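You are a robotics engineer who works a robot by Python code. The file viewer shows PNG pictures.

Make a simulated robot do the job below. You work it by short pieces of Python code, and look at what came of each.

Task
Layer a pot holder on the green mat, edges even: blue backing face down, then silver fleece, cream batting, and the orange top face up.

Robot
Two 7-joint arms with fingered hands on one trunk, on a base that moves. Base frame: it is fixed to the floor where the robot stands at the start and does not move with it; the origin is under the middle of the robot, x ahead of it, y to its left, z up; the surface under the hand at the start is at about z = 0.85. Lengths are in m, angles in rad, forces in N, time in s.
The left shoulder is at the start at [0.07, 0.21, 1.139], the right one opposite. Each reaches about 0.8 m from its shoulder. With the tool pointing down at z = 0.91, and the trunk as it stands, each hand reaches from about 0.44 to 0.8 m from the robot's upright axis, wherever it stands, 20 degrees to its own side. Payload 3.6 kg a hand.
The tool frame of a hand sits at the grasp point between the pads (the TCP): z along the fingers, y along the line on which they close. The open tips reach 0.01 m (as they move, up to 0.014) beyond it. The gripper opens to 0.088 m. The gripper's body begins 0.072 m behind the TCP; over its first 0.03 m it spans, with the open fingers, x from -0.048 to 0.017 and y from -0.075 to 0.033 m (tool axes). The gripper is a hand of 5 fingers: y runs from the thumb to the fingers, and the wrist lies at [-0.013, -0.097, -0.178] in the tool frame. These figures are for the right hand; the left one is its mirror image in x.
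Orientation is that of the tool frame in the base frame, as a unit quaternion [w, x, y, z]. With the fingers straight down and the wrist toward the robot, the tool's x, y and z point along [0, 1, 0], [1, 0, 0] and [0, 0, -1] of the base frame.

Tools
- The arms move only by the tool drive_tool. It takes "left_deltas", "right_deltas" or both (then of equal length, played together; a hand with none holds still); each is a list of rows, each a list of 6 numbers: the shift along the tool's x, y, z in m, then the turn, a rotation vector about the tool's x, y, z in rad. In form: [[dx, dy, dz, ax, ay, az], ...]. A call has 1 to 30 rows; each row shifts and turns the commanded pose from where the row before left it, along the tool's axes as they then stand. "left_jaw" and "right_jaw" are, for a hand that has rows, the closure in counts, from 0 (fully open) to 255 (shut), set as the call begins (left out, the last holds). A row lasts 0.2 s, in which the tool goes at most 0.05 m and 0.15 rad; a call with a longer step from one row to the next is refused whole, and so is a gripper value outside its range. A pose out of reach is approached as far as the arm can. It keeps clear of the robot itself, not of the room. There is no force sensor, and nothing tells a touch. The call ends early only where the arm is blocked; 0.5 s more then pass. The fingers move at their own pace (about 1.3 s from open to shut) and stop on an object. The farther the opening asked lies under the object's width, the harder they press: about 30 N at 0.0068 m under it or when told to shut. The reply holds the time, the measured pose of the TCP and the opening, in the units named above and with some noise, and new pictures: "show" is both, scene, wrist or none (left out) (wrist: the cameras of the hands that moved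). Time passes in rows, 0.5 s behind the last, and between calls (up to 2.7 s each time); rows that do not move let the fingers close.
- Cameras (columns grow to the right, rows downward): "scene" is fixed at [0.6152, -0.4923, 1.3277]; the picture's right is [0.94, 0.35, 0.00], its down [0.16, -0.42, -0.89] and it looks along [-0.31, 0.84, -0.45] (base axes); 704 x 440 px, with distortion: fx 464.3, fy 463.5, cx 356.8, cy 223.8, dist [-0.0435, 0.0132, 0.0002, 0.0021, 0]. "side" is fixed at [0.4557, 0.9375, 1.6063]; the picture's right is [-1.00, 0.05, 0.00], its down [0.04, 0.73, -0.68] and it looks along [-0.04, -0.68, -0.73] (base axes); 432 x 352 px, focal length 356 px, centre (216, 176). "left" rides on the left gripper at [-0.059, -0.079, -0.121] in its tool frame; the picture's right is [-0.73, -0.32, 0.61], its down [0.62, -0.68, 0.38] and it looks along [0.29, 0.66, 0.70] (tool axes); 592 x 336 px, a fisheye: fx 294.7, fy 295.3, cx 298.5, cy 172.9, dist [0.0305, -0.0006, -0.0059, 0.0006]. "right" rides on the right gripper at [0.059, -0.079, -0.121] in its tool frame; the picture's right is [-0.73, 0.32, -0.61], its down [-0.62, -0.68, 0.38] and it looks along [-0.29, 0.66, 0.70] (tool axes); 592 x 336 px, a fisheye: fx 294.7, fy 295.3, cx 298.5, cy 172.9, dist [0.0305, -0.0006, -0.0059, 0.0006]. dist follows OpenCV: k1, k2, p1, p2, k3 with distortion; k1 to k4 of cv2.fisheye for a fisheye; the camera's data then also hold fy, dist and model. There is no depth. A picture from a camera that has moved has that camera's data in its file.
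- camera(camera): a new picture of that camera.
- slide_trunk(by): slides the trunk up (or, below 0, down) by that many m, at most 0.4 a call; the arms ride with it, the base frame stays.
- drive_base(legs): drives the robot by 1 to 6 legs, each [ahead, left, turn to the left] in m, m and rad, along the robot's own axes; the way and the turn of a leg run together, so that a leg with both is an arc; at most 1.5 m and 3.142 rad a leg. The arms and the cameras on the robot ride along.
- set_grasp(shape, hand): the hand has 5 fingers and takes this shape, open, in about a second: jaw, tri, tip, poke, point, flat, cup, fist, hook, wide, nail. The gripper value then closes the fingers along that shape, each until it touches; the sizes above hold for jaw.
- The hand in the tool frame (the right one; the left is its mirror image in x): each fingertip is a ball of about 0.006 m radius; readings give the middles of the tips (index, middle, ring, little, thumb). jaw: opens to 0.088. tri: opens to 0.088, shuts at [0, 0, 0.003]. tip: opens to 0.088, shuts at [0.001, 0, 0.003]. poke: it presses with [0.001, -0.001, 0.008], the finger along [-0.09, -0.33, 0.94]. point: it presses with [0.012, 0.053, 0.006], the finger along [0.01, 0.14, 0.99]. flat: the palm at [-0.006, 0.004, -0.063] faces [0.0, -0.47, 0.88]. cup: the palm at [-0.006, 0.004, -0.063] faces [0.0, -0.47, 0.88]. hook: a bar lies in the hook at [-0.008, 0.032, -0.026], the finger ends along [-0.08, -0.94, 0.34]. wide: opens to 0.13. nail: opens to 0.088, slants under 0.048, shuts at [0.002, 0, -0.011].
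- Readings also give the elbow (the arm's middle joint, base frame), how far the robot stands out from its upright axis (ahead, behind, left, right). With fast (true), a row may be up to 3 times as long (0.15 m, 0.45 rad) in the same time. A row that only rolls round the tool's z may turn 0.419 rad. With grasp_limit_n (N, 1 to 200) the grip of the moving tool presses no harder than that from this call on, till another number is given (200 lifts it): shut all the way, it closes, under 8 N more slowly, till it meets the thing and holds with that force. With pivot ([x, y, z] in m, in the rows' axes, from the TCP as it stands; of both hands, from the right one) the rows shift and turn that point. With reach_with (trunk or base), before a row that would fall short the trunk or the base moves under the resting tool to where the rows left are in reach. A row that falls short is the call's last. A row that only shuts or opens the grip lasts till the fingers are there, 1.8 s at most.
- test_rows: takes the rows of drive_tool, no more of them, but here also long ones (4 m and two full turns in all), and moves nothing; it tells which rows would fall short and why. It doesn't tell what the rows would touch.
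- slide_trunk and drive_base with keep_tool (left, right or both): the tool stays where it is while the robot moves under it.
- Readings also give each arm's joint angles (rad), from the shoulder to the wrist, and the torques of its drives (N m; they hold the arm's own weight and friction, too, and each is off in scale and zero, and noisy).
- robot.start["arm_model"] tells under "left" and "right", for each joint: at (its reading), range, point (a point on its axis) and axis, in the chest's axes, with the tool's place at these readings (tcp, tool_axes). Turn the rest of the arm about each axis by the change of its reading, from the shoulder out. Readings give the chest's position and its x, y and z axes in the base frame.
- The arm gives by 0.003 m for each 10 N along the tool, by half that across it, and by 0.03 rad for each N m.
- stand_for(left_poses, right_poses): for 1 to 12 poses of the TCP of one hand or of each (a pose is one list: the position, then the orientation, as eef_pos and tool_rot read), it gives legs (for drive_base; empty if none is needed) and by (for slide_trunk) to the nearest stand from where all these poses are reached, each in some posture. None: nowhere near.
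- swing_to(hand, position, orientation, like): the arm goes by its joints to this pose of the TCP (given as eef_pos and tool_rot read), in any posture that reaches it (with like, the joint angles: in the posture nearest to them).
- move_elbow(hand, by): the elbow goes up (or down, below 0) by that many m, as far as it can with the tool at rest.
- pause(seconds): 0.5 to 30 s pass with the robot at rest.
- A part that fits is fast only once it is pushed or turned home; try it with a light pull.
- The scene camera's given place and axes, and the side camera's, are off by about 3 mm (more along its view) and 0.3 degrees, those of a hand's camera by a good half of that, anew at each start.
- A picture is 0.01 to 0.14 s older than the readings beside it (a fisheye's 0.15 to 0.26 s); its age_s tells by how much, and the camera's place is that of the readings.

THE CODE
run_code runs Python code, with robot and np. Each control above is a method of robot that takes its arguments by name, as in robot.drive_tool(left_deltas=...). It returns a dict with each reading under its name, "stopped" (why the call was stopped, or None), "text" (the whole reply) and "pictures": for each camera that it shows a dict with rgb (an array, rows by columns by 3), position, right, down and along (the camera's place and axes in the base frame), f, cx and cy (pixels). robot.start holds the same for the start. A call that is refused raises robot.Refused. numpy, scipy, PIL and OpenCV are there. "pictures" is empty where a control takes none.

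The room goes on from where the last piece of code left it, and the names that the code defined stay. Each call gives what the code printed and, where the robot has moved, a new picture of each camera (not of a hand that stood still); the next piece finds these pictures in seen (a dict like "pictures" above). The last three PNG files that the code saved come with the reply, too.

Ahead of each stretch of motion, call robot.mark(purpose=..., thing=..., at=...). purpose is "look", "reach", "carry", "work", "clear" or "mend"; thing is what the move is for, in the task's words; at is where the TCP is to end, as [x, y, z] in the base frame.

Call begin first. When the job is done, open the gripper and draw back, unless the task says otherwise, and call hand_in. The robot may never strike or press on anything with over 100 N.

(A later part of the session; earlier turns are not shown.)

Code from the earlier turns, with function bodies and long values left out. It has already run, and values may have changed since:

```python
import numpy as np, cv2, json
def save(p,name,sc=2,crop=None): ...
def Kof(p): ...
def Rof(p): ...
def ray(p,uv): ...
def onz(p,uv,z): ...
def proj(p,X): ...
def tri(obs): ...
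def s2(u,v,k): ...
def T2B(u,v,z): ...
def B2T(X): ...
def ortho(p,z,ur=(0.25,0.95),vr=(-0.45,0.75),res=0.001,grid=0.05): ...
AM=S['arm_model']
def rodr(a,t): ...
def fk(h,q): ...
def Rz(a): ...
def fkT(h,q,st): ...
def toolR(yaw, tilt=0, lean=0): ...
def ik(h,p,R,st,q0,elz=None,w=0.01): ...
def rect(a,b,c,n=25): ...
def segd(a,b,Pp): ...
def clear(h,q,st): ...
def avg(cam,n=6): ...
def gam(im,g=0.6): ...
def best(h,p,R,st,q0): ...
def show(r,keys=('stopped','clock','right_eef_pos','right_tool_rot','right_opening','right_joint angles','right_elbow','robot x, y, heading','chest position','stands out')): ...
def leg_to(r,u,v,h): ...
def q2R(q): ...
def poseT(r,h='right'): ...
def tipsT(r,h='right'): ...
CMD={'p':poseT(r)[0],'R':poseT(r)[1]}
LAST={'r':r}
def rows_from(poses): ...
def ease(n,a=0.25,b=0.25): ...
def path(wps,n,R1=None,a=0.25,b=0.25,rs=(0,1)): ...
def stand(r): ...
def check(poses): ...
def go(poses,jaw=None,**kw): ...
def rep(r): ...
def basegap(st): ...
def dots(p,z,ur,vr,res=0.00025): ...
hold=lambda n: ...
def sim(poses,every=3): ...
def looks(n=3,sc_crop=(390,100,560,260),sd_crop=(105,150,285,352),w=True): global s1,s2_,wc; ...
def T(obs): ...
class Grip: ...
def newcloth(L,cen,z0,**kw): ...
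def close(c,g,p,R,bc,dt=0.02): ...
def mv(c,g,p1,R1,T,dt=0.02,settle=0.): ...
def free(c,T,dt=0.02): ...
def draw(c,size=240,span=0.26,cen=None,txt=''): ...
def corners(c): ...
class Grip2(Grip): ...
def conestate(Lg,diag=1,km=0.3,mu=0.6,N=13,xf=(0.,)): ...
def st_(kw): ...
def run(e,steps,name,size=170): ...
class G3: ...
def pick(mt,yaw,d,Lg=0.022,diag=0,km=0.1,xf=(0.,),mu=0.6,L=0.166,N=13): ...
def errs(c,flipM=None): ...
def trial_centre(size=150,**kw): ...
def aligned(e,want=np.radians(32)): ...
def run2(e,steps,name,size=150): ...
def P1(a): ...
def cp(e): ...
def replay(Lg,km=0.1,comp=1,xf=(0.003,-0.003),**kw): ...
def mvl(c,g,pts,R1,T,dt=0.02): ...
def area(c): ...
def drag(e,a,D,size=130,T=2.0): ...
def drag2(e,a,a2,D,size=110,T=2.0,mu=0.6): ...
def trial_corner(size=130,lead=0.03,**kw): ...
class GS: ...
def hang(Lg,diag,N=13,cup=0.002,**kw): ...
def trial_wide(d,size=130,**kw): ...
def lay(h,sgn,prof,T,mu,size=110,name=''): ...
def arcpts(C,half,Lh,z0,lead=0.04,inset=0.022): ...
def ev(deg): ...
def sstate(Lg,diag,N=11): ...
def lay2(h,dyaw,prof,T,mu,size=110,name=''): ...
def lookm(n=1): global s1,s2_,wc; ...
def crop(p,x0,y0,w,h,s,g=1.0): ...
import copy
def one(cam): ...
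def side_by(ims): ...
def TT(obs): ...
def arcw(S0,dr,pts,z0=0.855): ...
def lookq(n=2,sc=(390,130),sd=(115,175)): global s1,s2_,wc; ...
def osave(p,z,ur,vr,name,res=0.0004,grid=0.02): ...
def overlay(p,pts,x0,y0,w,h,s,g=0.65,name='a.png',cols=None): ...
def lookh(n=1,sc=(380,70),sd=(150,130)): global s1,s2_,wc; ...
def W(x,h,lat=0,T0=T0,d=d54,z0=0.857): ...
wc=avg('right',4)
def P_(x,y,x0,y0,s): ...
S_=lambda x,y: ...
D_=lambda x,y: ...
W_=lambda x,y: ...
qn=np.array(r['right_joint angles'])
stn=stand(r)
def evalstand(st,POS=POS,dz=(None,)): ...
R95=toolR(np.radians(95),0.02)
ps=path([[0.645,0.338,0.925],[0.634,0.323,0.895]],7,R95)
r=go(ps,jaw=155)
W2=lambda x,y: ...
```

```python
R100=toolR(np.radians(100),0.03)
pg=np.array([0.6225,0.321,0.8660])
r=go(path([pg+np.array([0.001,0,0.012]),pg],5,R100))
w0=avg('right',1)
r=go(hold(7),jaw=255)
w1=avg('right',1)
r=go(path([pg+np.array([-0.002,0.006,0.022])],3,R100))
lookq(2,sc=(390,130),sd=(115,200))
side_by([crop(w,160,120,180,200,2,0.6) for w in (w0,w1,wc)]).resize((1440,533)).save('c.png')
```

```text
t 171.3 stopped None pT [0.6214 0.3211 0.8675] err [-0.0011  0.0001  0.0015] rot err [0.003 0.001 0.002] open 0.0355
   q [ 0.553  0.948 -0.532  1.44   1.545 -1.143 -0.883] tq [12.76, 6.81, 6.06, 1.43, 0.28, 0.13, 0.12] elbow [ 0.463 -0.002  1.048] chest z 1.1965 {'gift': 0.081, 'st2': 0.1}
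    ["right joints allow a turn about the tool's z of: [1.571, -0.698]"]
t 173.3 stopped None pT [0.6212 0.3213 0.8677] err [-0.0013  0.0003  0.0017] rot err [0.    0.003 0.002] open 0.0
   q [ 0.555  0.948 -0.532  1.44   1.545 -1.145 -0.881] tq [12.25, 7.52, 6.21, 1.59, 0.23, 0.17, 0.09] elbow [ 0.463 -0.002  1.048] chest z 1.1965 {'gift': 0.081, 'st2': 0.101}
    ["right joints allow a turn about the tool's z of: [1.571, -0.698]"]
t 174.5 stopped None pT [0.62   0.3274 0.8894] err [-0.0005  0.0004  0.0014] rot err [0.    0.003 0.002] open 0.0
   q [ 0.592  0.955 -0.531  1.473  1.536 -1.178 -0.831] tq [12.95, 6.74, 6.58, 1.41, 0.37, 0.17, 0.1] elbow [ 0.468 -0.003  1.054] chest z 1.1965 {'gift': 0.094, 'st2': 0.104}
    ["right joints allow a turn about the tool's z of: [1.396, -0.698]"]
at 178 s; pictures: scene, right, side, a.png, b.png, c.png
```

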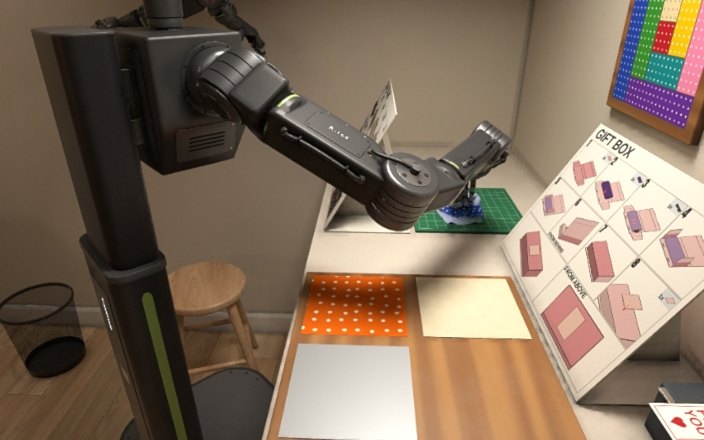

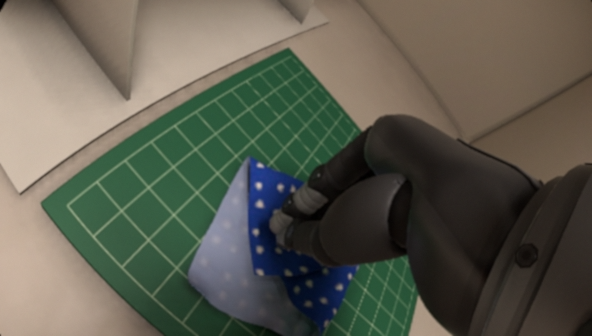

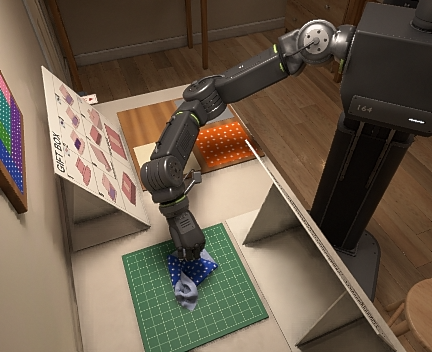

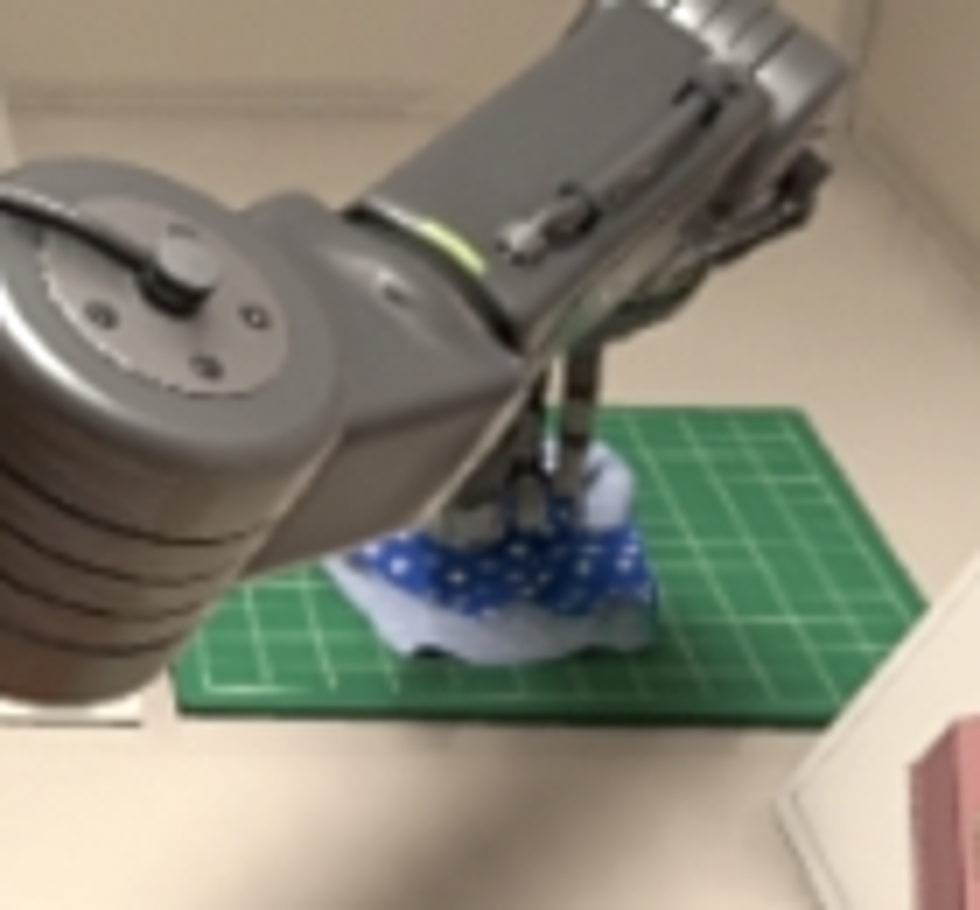

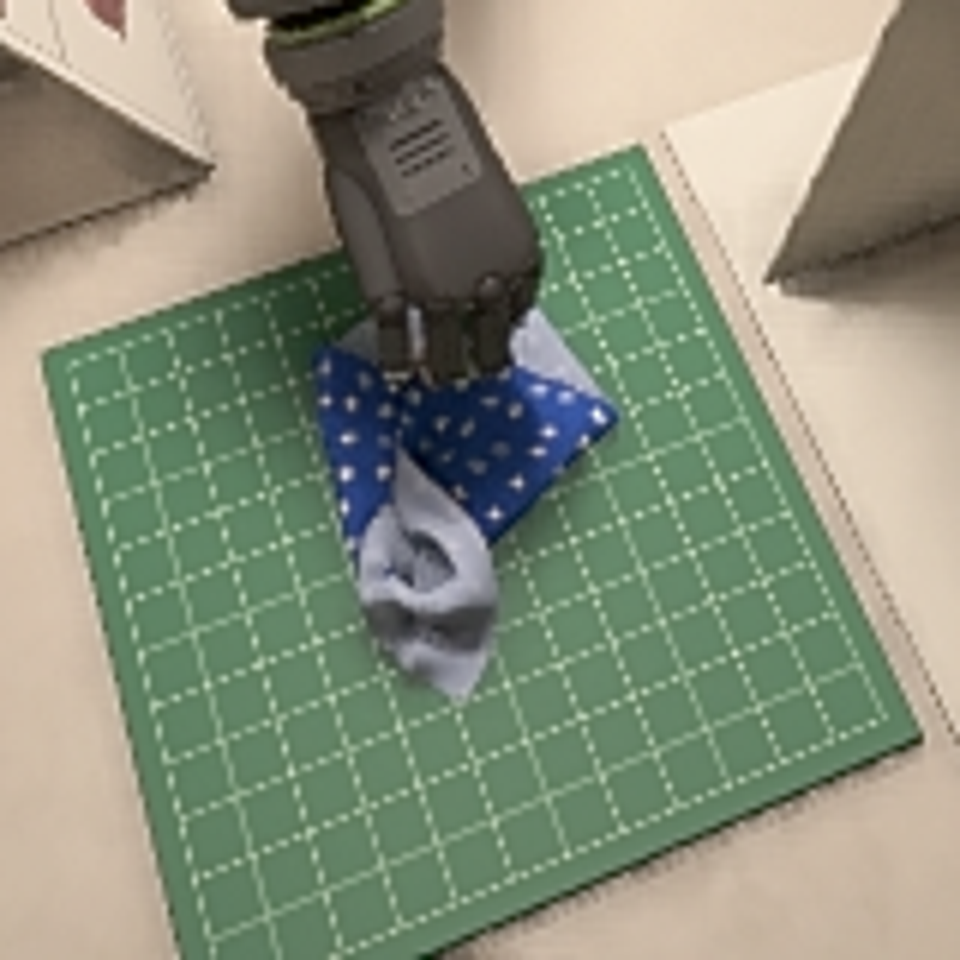

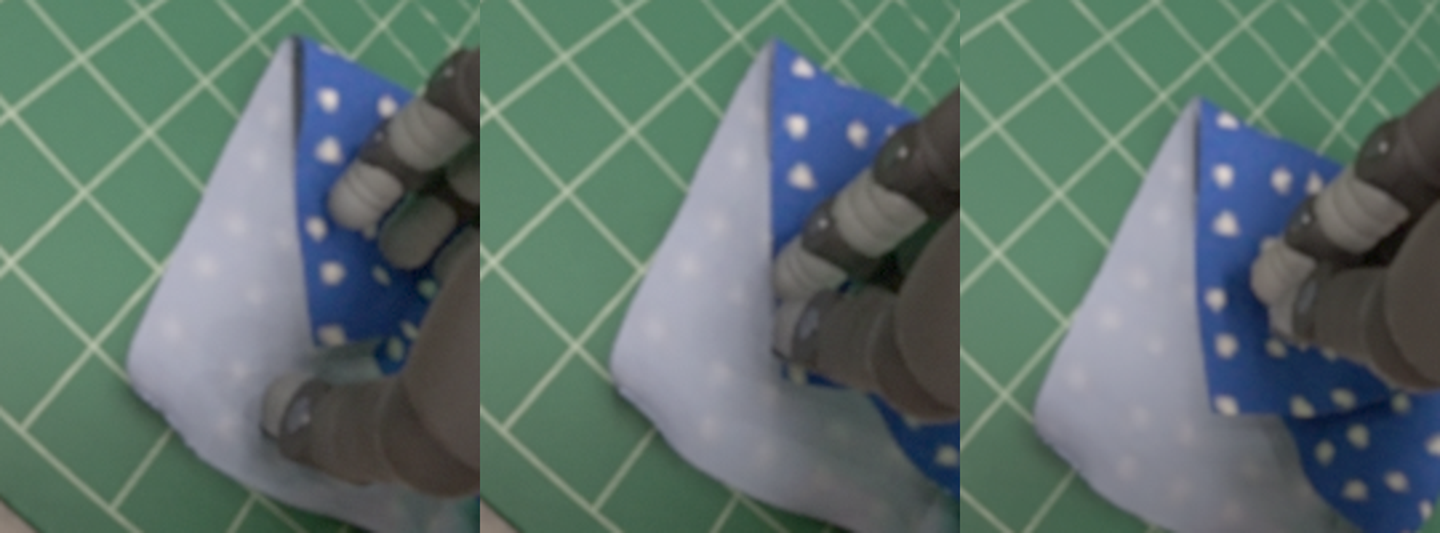

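```python
wprev=w0
s1=avg('scene',8); wc=avg('right',4); s2_=avg('side',4)
crop(s1,430,195,60,35,17,0.85).save('a.png')
crop(wc,215,205,130,110,8,0.6).save('b.png')
```

```text
at 189 s; pictures: a.png, b.png
```

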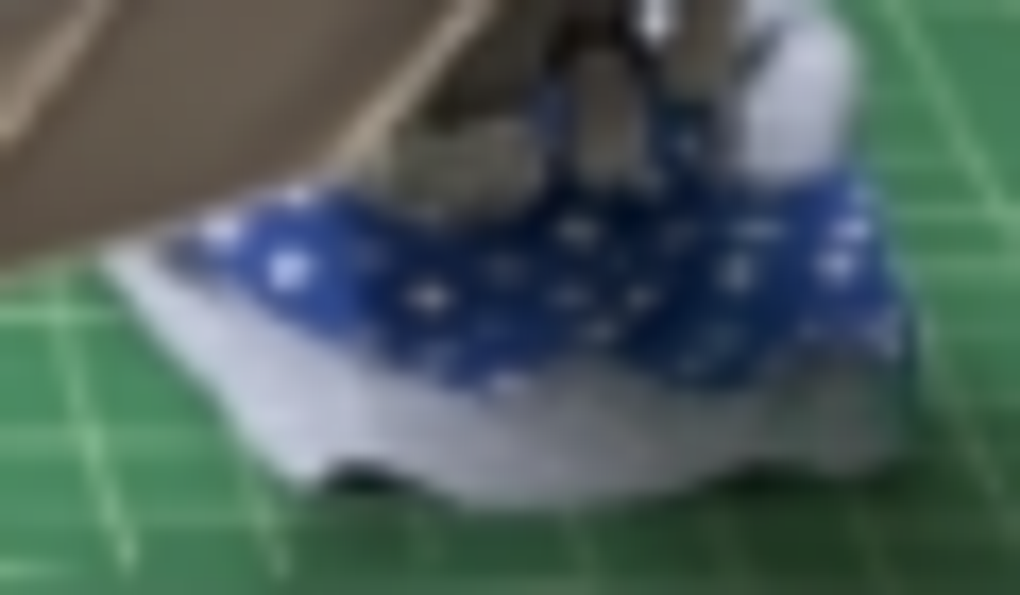

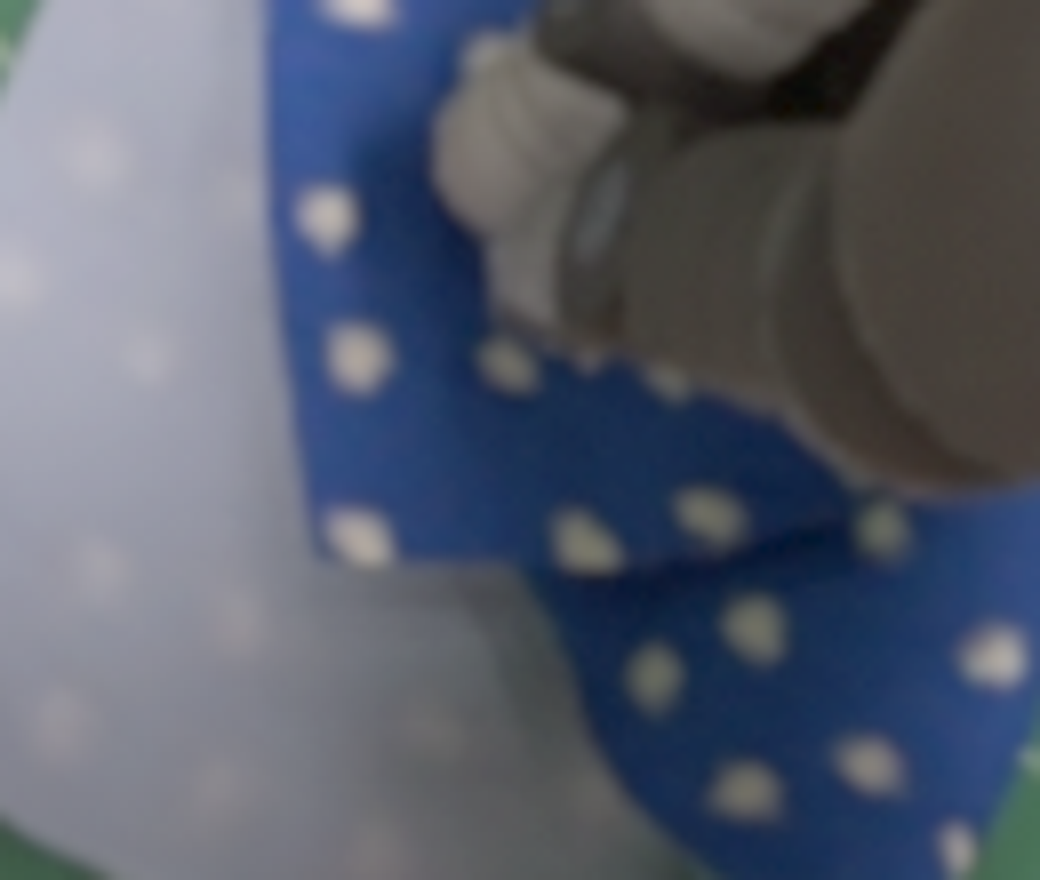

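```python
S3=lambda x,y:(s1,P_(x,y,430,195,17)); W3=lambda x,y:(wc,P_(x,y,215,205,8))
for nm,a,b in [('tip',(492,395),(315,560)),('tipdot',(503,382),(362,540)),('dot2',(600,330),(585,543)),('dot3',(640,295),(710,515)),('e1',(440,355),(358,358)),('Cedge',(595,355),(525,570)),('c1',(692,365),(655,680)),('c2',(715,335),(755,628)),('tailtip',(295,485),None)]:
    if b: print(nm,T([S3(*a),W3(*b)]))
osave(wc,0.860,(0.56,0.72),(0.26,0.42),'a.png',0.0002,0.01)
osave(s2_,0.860,(0.54,0.74),(0.26,0.48),'b.png',0.00025,0.01)
```

```text
tip (array([0.627, 0.304, 0.863]), [0.0002, 0.0002])
tipdot (array([0.629, 0.308, 0.863]), [0.0002, 0.0002])
dot2 (array([0.644, 0.319, 0.865]), [0.0007, 0.0007])
dot3 (array([0.651, 0.328, 0.867]), [0.0005, 0.0005])
e1 (array([0.622, 0.319, 0.861]), [0.0007, 0.0007])
Cedge (array([0.642, 0.315, 0.863]), [0.0011, 0.0011])
c1 (array([0.657, 0.316, 0.861]), [0.0004, 0.0004])
c2 (array([0.662, 0.326, 0.862]), [0.0001, 0.0001])
at 189 s; pictures: a.png, b.png
```

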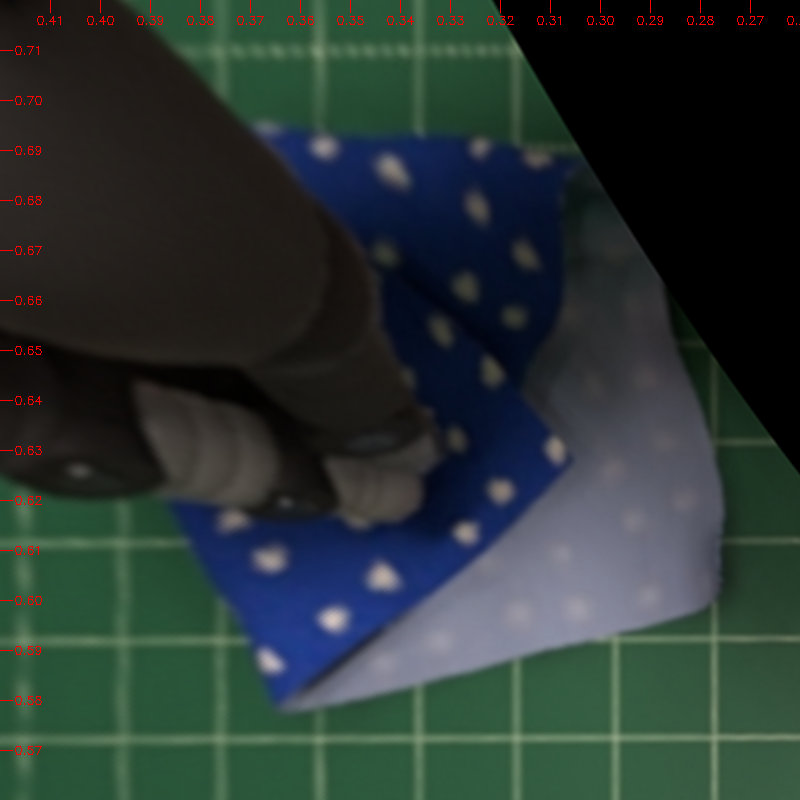

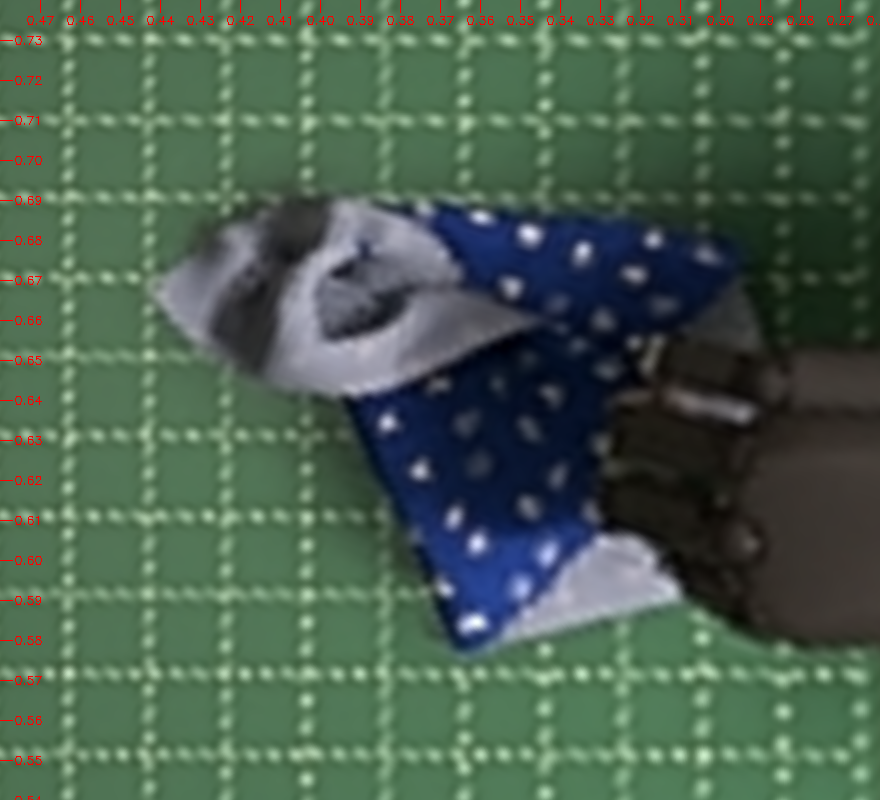

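```python
Rs_=toolR(np.radians(108),0.17); e108=np.r_[ev(108)[:2],0]
def tcp_for_thumb(th,R,half=0.0245): return np.array(th)-R@np.array([0,-half,0.0023])
th0=np.array([0.6355,0.2935,0.8622]); off=np.array([-0.001,0.0003,0.0013])
pa=tcp_for_thumb(th0,Rs_)-off; print(pa)
ps=path([pa+np.array([0,0.001,0.012]),pa],5,Rs_)
r=go(ps,jaw=155); print(np.array(tipsT(r)))
w0=avg('right',1)
crop(w0,190,150,180,186,5,0.6).save('a.png')
```

```text
[0.6292 0.3158 0.8673]
t 192.2 stopped None pT [0.6285 0.3143 0.8694] err [-0.0006 -0.0015  0.0021] rot err [ 0.     0.003 -0.   ] open 0.0337
   q [ 0.546  0.909 -0.454  1.292  1.73  -1.227 -1.196] tq [10.26, 6.23, 4.16, 1.2, 0.21, -0.02, 0.04] elbow [0.461 0.001 1.037] chest z 1.198 {'gift': 0.048, 'st2': 0.11}
    ["right joints allow a turn about the tool's z of: [1.92, -0.349]"]
[[0.6169 0.335  0.8691]
 [0.63   0.3383 0.8717]
 [0.6431 0.3437 0.8732]
 [0.6552 0.3468 0.8852]
 [0.6362 0.2922 0.8618]]
at 193 s; pictures: scene, right, side, a.png
```

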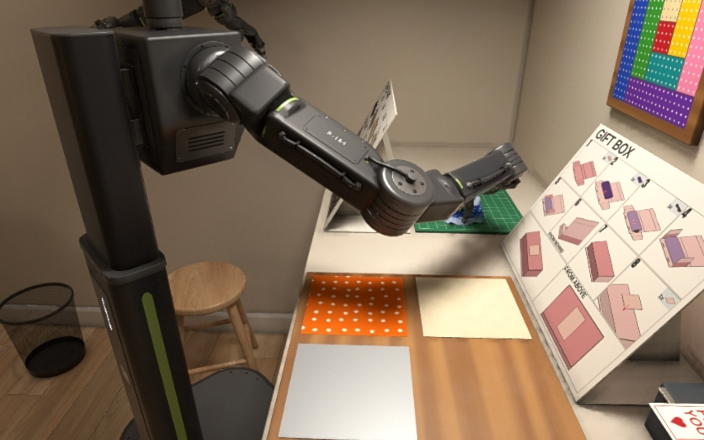

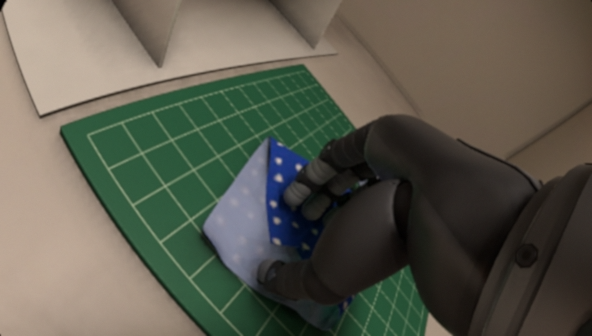

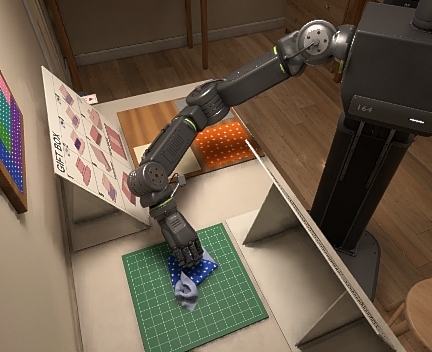

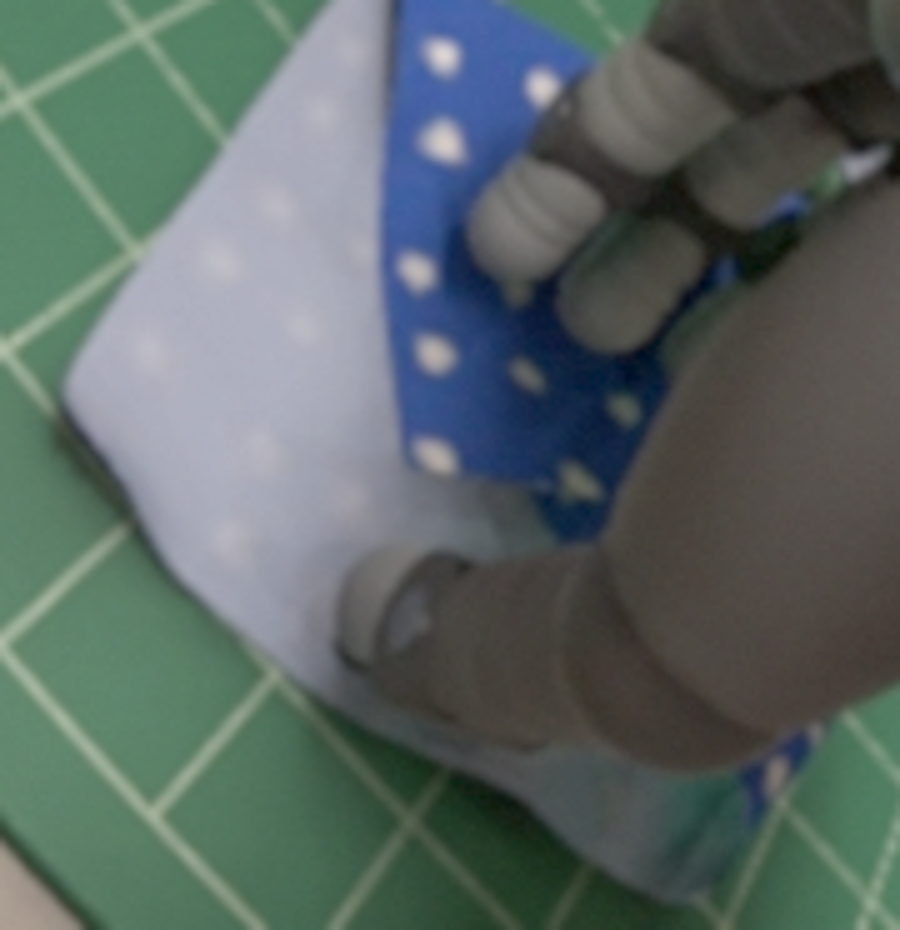

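```python
p_=CMD['p'].copy()
ps=[(p_+np.array([0,0,0.0013]),Rs_),(p_+e108*0.005+[0,0,0.0014],Rs_),(p_+e108*0.010+[0,0,0.0015],Rs_),(p_+e108*0.014+[0,0,0.003],Rs_),(p_+e108*0.019+[0,0,0.006],Rs_),(p_+e108*0.024+[0,0,0.010],Rs_)]
r=go(ps); print(np.array(tipsT(r)))
w1=avg('right',1)
crop(w1,190,150,180,186,5,0.6).save('a.png')
```

```text
t 194.5 stopped None pT [0.6217 0.3373 0.878 ] err [-0.0001 -0.0013  0.0007] rot err [ 0.     0.003 -0.   ] open 0.0337
   q [ 0.586  0.878 -0.478  1.316  1.691 -1.222 -1.129] tq [13.5, 6.55, 5.92, 2.06, 0.45, 0.16, 0.12] elbow [0.464 0.016 1.039] chest z 1.196 {'gift': 0.061, 'st2': 0.103}
    ["right joints allow a turn about the tool's z of: [1.745, -0.524]"]
[[0.61   0.358  0.8777]
 [0.6231 0.3613 0.8803]
 [0.6362 0.3667 0.8818]
 [0.6483 0.3698 0.8938]
 [0.6293 0.3152 0.8704]]
at 195 s; pictures: scene, right, side, a.png
```

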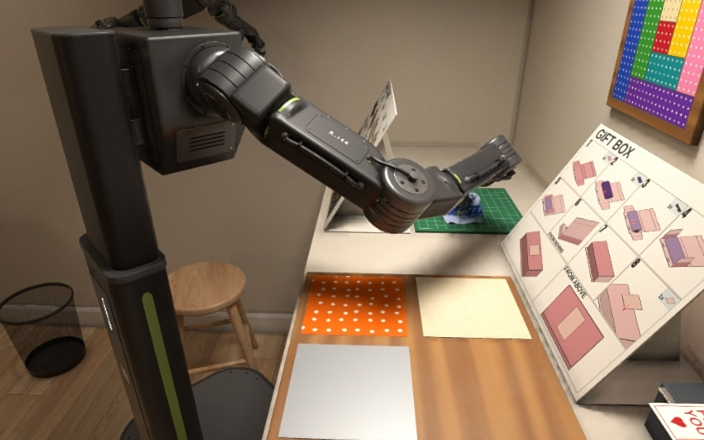

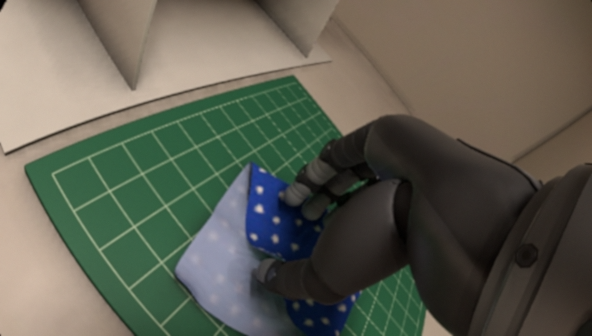

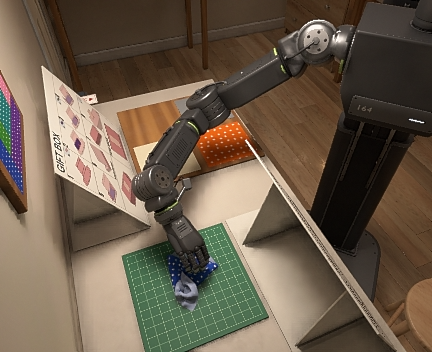

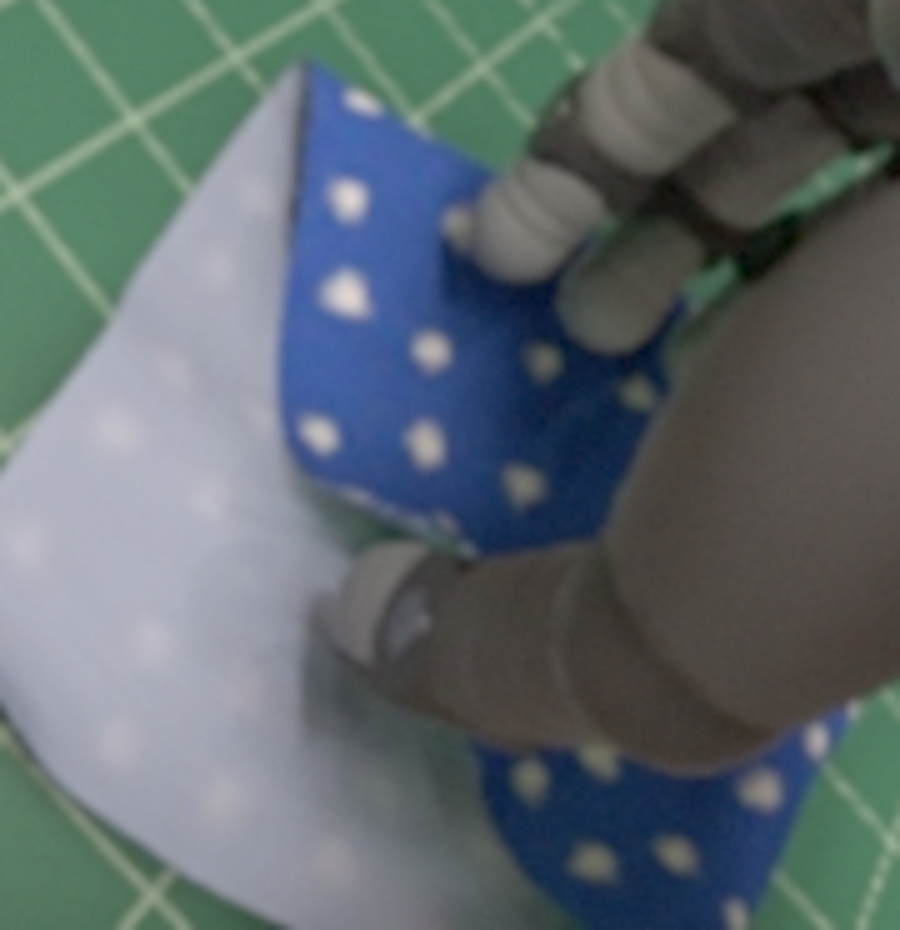

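```python
R108=toolR(np.radians(108),0.05)
pg=np.array([0.6258,0.3268,0.8695])
ps=path([pg],4,R108); ps+= [ps[-1]]*3
r=go(ps,jaw=255)
r=go(path([pg+e108*0.012+[0,0,0.022]],3,R108))
w1=avg('right',1); s2_=avg('side',1)
crop(w1,170,130,200,206,5,0.6).save('a.png'); crop(s2_,150,225,90,100,9,0.7).save('b.png')
```

```text
t 196.5 stopped None pT [0.6239 0.3263 0.8715] err [-0.0019 -0.0005  0.002 ] rot err [ 0.003  0.001 -0.   ] open 0.0
   q [ 0.637  0.909 -0.571  1.333  1.623 -1.234 -1.066] tq [12.88, 6.97, 6.23, 1.56, 0.4, 0.12, 0.06] elbow [0.471 0.012 1.049] chest z 1.1947 {'gift': 0.068, 'st2': 0.104}
    ["right joints allow a turn about the tool's z of: [1.745, -0.524]"]
t 198.0 stopped None pT [0.6212 0.3378 0.8947] err [-0.0009 -0.0004  0.0032] rot err [ 0.003  0.001 -0.   ] open 0.0
   q [ 0.691  0.92  -0.606  1.367  1.627 -1.244 -1.007] tq [13.91, 5.87, 6.07, 1.35, 0.43, 0.12, 0.11] elbow [0.476 0.017 1.058] chest z 1.1967 {'gift': 0.085, 'st2': 0.106}
    ["right joints allow a turn about the tool's z of: [1.571, -0.524]"]
at 198 s; pictures: scene, right, side, a.png, b.png
```

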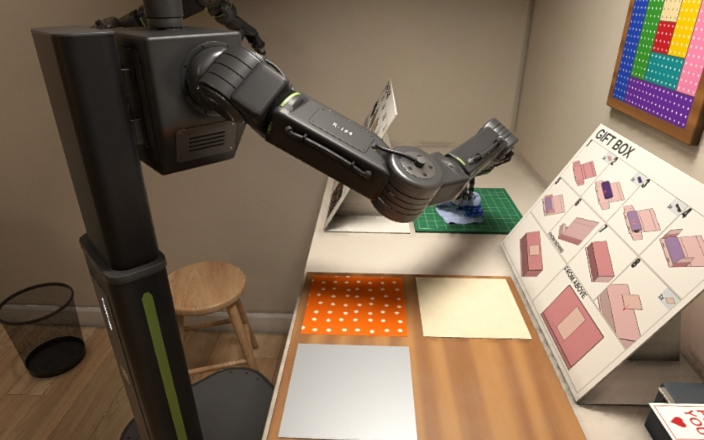

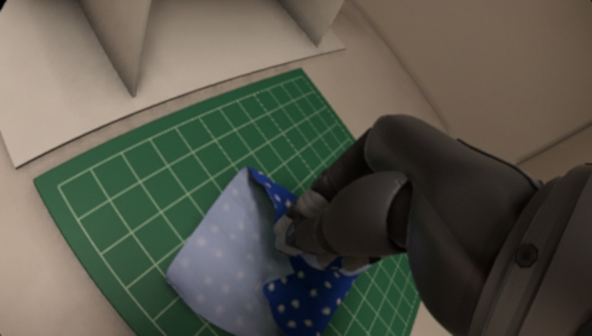

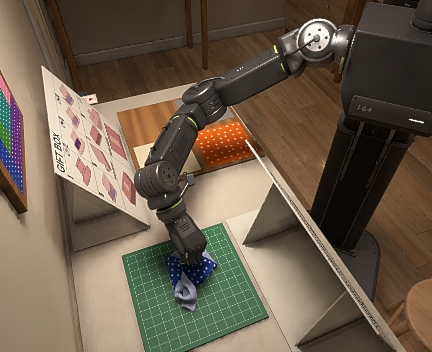

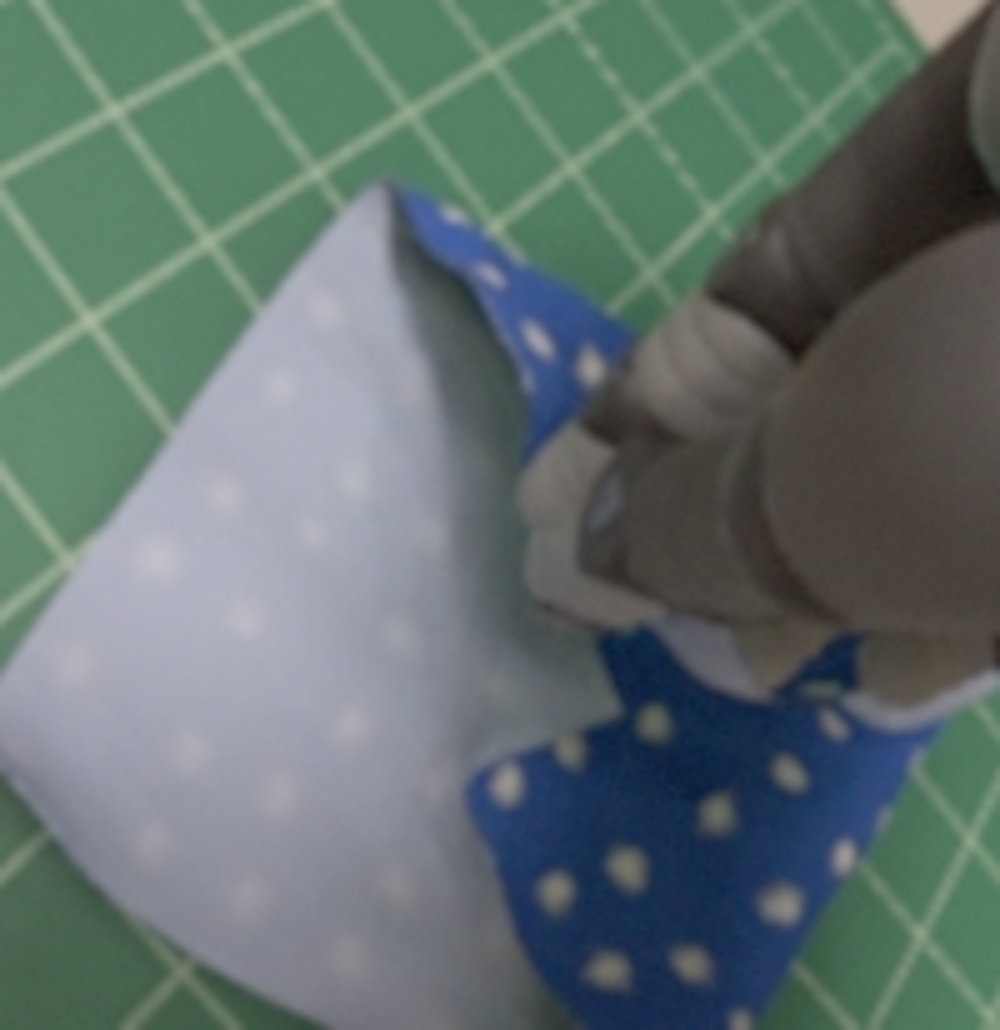

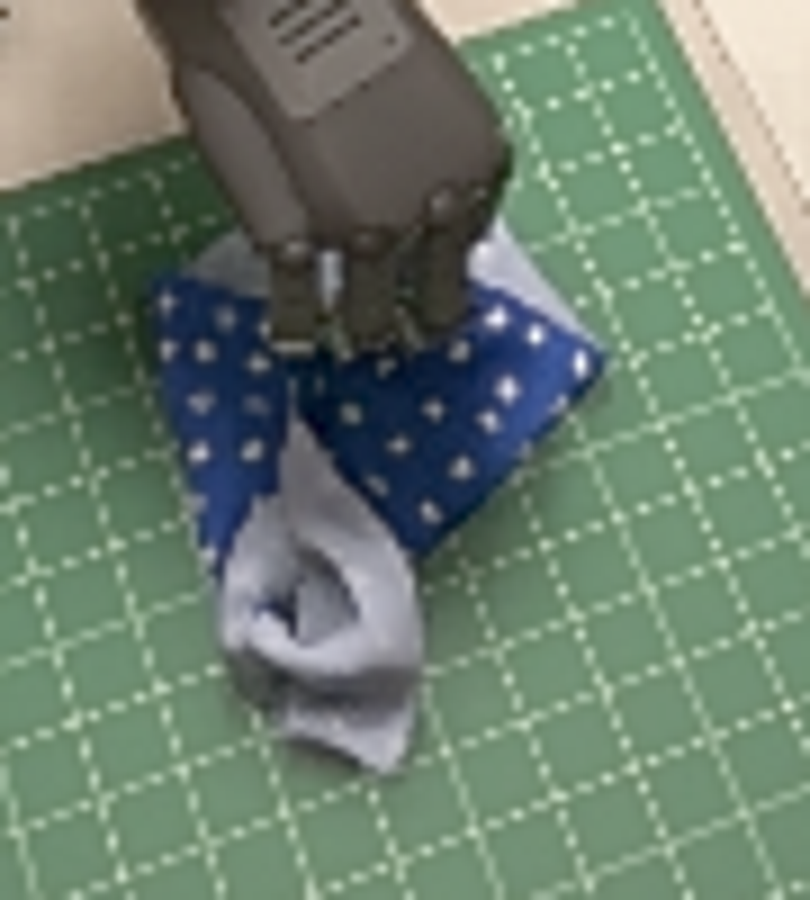

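```python
R112=toolR(np.radians(112),0.0)
ps=path([[0.603,0.372,0.912],[0.581,0.412,0.900],[0.568,0.438,0.876],[0.566,0.443,0.8665]],14,R112)
sv=copy.deepcopy(CMD); CMD['p'],CMD['R']=ps[-1][0].copy(),ps[-1][1].copy()
ps2=path([[0.566-0.02,0.443+0.018,0.8650]],4,R112); CMD.update(sv)
sim(ps+ps2,2); check(ps+ps2)
```

```text
[0.62 0.34 0.9 ] e0.000 m0.37 g0.09 s0.11
[0.61 0.36 0.91] e0.000 m0.39 g0.11 s0.10
[0.6  0.38 0.91] e0.000 m0.40 g0.13 s0.08
[0.58 0.41 0.9 ] e0.000 m0.42 g0.14 s0.07
[0.57 0.43 0.89] e0.000 m0.43 g0.15 s0.05
[0.57 0.44 0.87] e0.000 m0.45 g0.15 s0.04
[0.57 0.44 0.87] e0.000 m0.46 g0.15 s0.04
[0.56 0.45 0.87] e0.000 m0.47 g0.16 s0.04
[0.55 0.46 0.86] e0.000 m0.49 g0.17 s0.03
max step 0.0135 0.008
every row is in reach
right fingertips at the last pose, as now bent (base frame): [[0.365, 0.61, 0.863], [0.373, 0.618, 0.861], [0.386, 0.625, 0.865], [0.395, 0.635, 0.876], [0.373, 0.609, 0.863]]
at 198 s; pictures: scene, side
```

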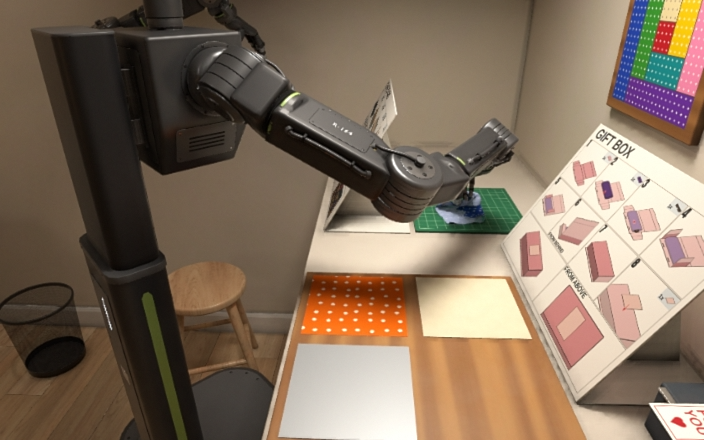

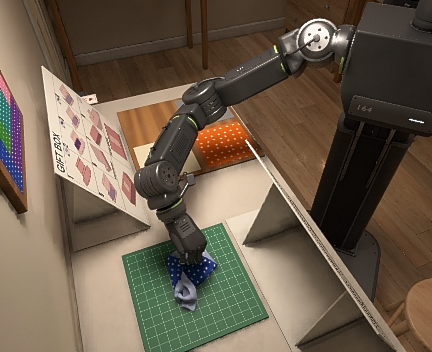

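```python
robot.mark(purpose="mend",thing="blue backing",at=T2B(*ps[-1][0]).round(3).tolist())
r=go(ps)
lookq(1,sc=(390,130),sd=(115,200)); crop(wc,60,100,340,236,3,0.6).save('c.png')
```

```text
t 201.0 stopped None pT [0.5647 0.4429 0.8676] err [-0.0013 -0.0001  0.0011] rot err [ 0.005  0.004 -0.003] open 0.0
   q [ 0.852  0.684 -0.829  1.309  1.468 -1.187 -0.862] tq [15.06, 2.7, 5.49, 1.52, 0.21, 0.28, 0.08] elbow [0.476 0.098 1.044] chest z 1.1963 {'gift': 0.157, 'st2': 0.037}
    ["right joints allow a turn about the tool's z of: [1.571, -0.698]"]
at 201 s; pictures: scene, right, side, a.png, b.png, c.png
```

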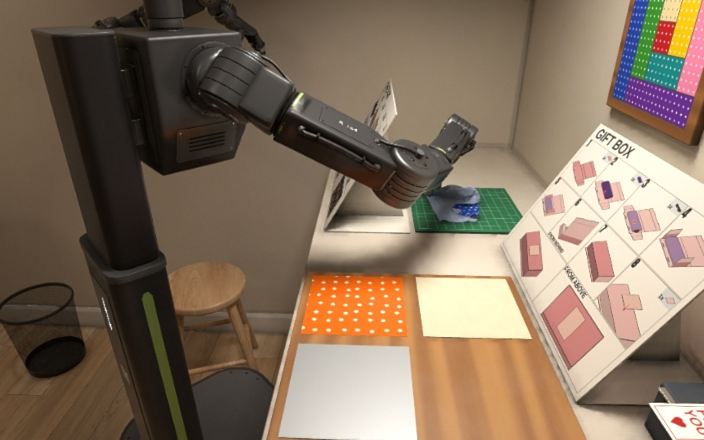

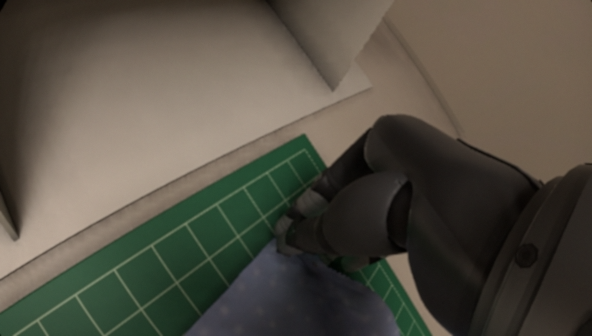

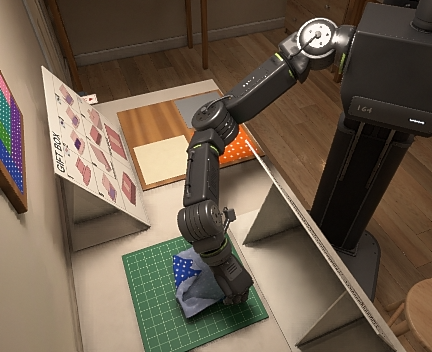

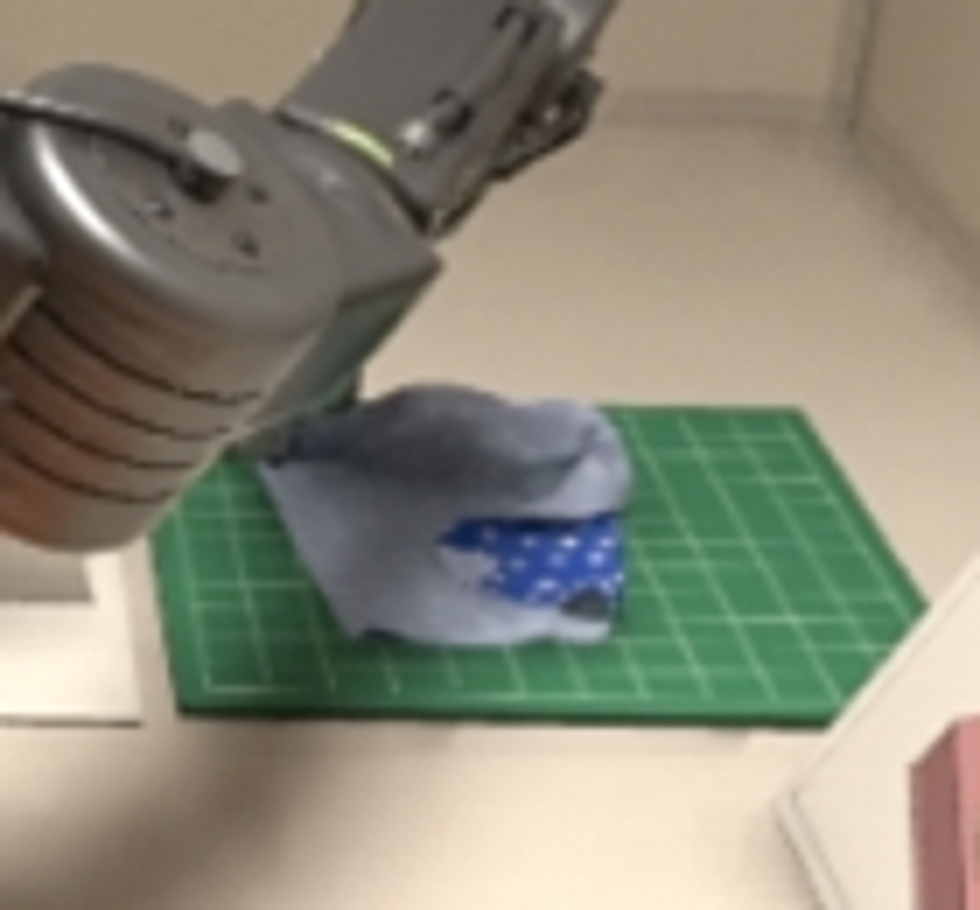

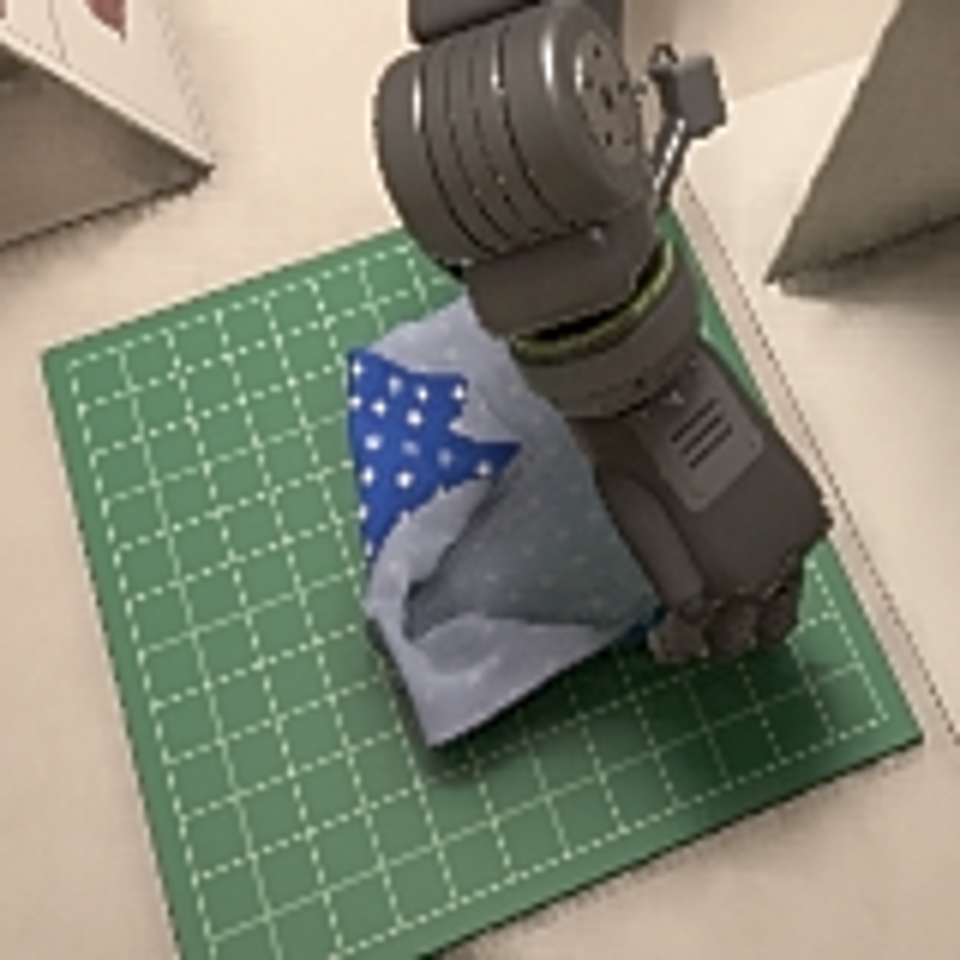

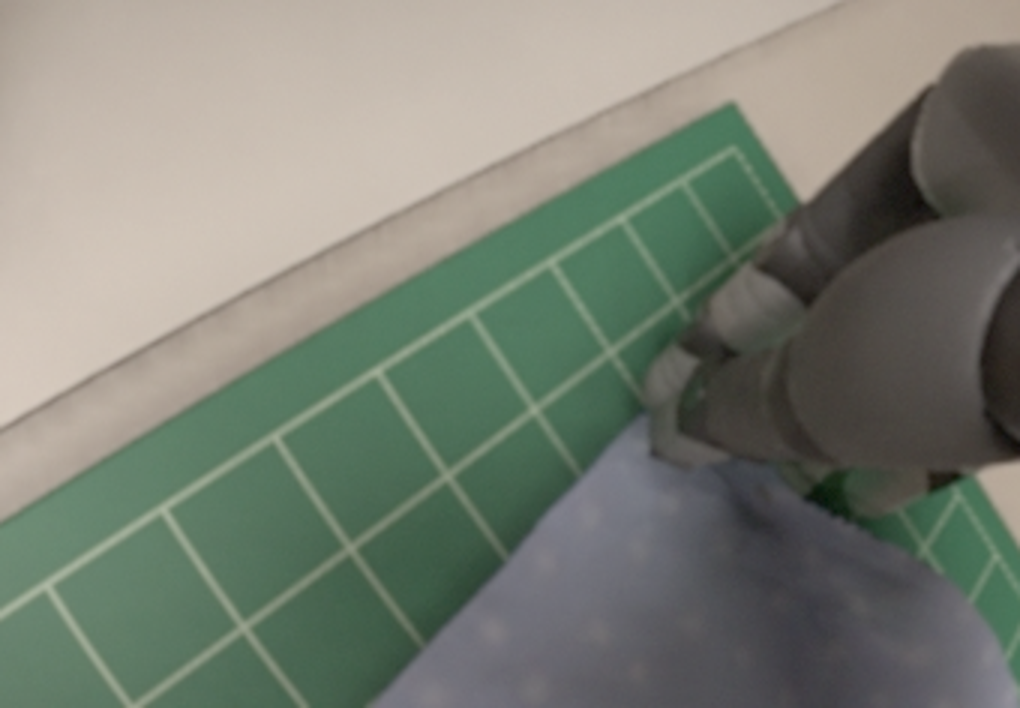

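```python
R112t=toolR(np.radians(112),0.05); p_=CMD['p'].copy(); e130=np.r_[ev(130)[:2],0]
ps=[(p_+e130*0.002,R112),(p_+e130*0.006+[0,0,-0.0005],R112t),(p_+e130*0.012+[0,0,-0.001],R112t),(p_+e130*0.018+[0,0,-0.0015],R112t),(p_+e130*0.021+[0,0,-0.003],R112t),(p_+e130*0.021+[0,0,-0.003],R112t)]
sv=copy.deepcopy(CMD); CMD['p'],CMD['R']=ps[-1][0].copy(),ps[-1][1].copy()
R60=toolR(np.radians(55),0.0)
ps2=path([p_+e130*0.019+[0,0,0.02],[0.59,0.41,0.925],[0.645,0.35,0.925]],11,R60,rs=(0.3,1)); CMD.update(sv)
sim(ps+ps2,2); check(ps+ps2)
```

```text
[0.56 0.45 0.87] e0.000 m0.39 g0.15 s0.04
[0.55 0.46 0.87] e0.000 m0.40 g0.16 s0.04
[0.55 0.46 0.86] e0.000 m0.40 g0.16 s0.03
[0.55 0.46 0.88] e0.000 m0.40 g0.16 s0.04
[0.57 0.44 0.91] e0.000 m0.40 g0.16 s0.05
[0.59 0.41 0.92] e0.000 m0.52 g0.16 s0.05
[0.62 0.38 0.92] e0.000 m0.55 g0.16 s0.05
[0.64 0.35 0.92] e0.000 m0.51 g0.13 s0.06
[0.64 0.35 0.92] e0.000 m0.51 g0.13 s0.06
max step 0.0217 0.172
every row is in reach
right fingertips at the last pose, as now bent (base frame): [[0.496, 0.54, 0.923], [0.507, 0.538, 0.921], [0.519, 0.53, 0.925], [0.533, 0.528, 0.936], [0.499, 0.533, 0.923]]
at 201 s; pictures: scene, side
```

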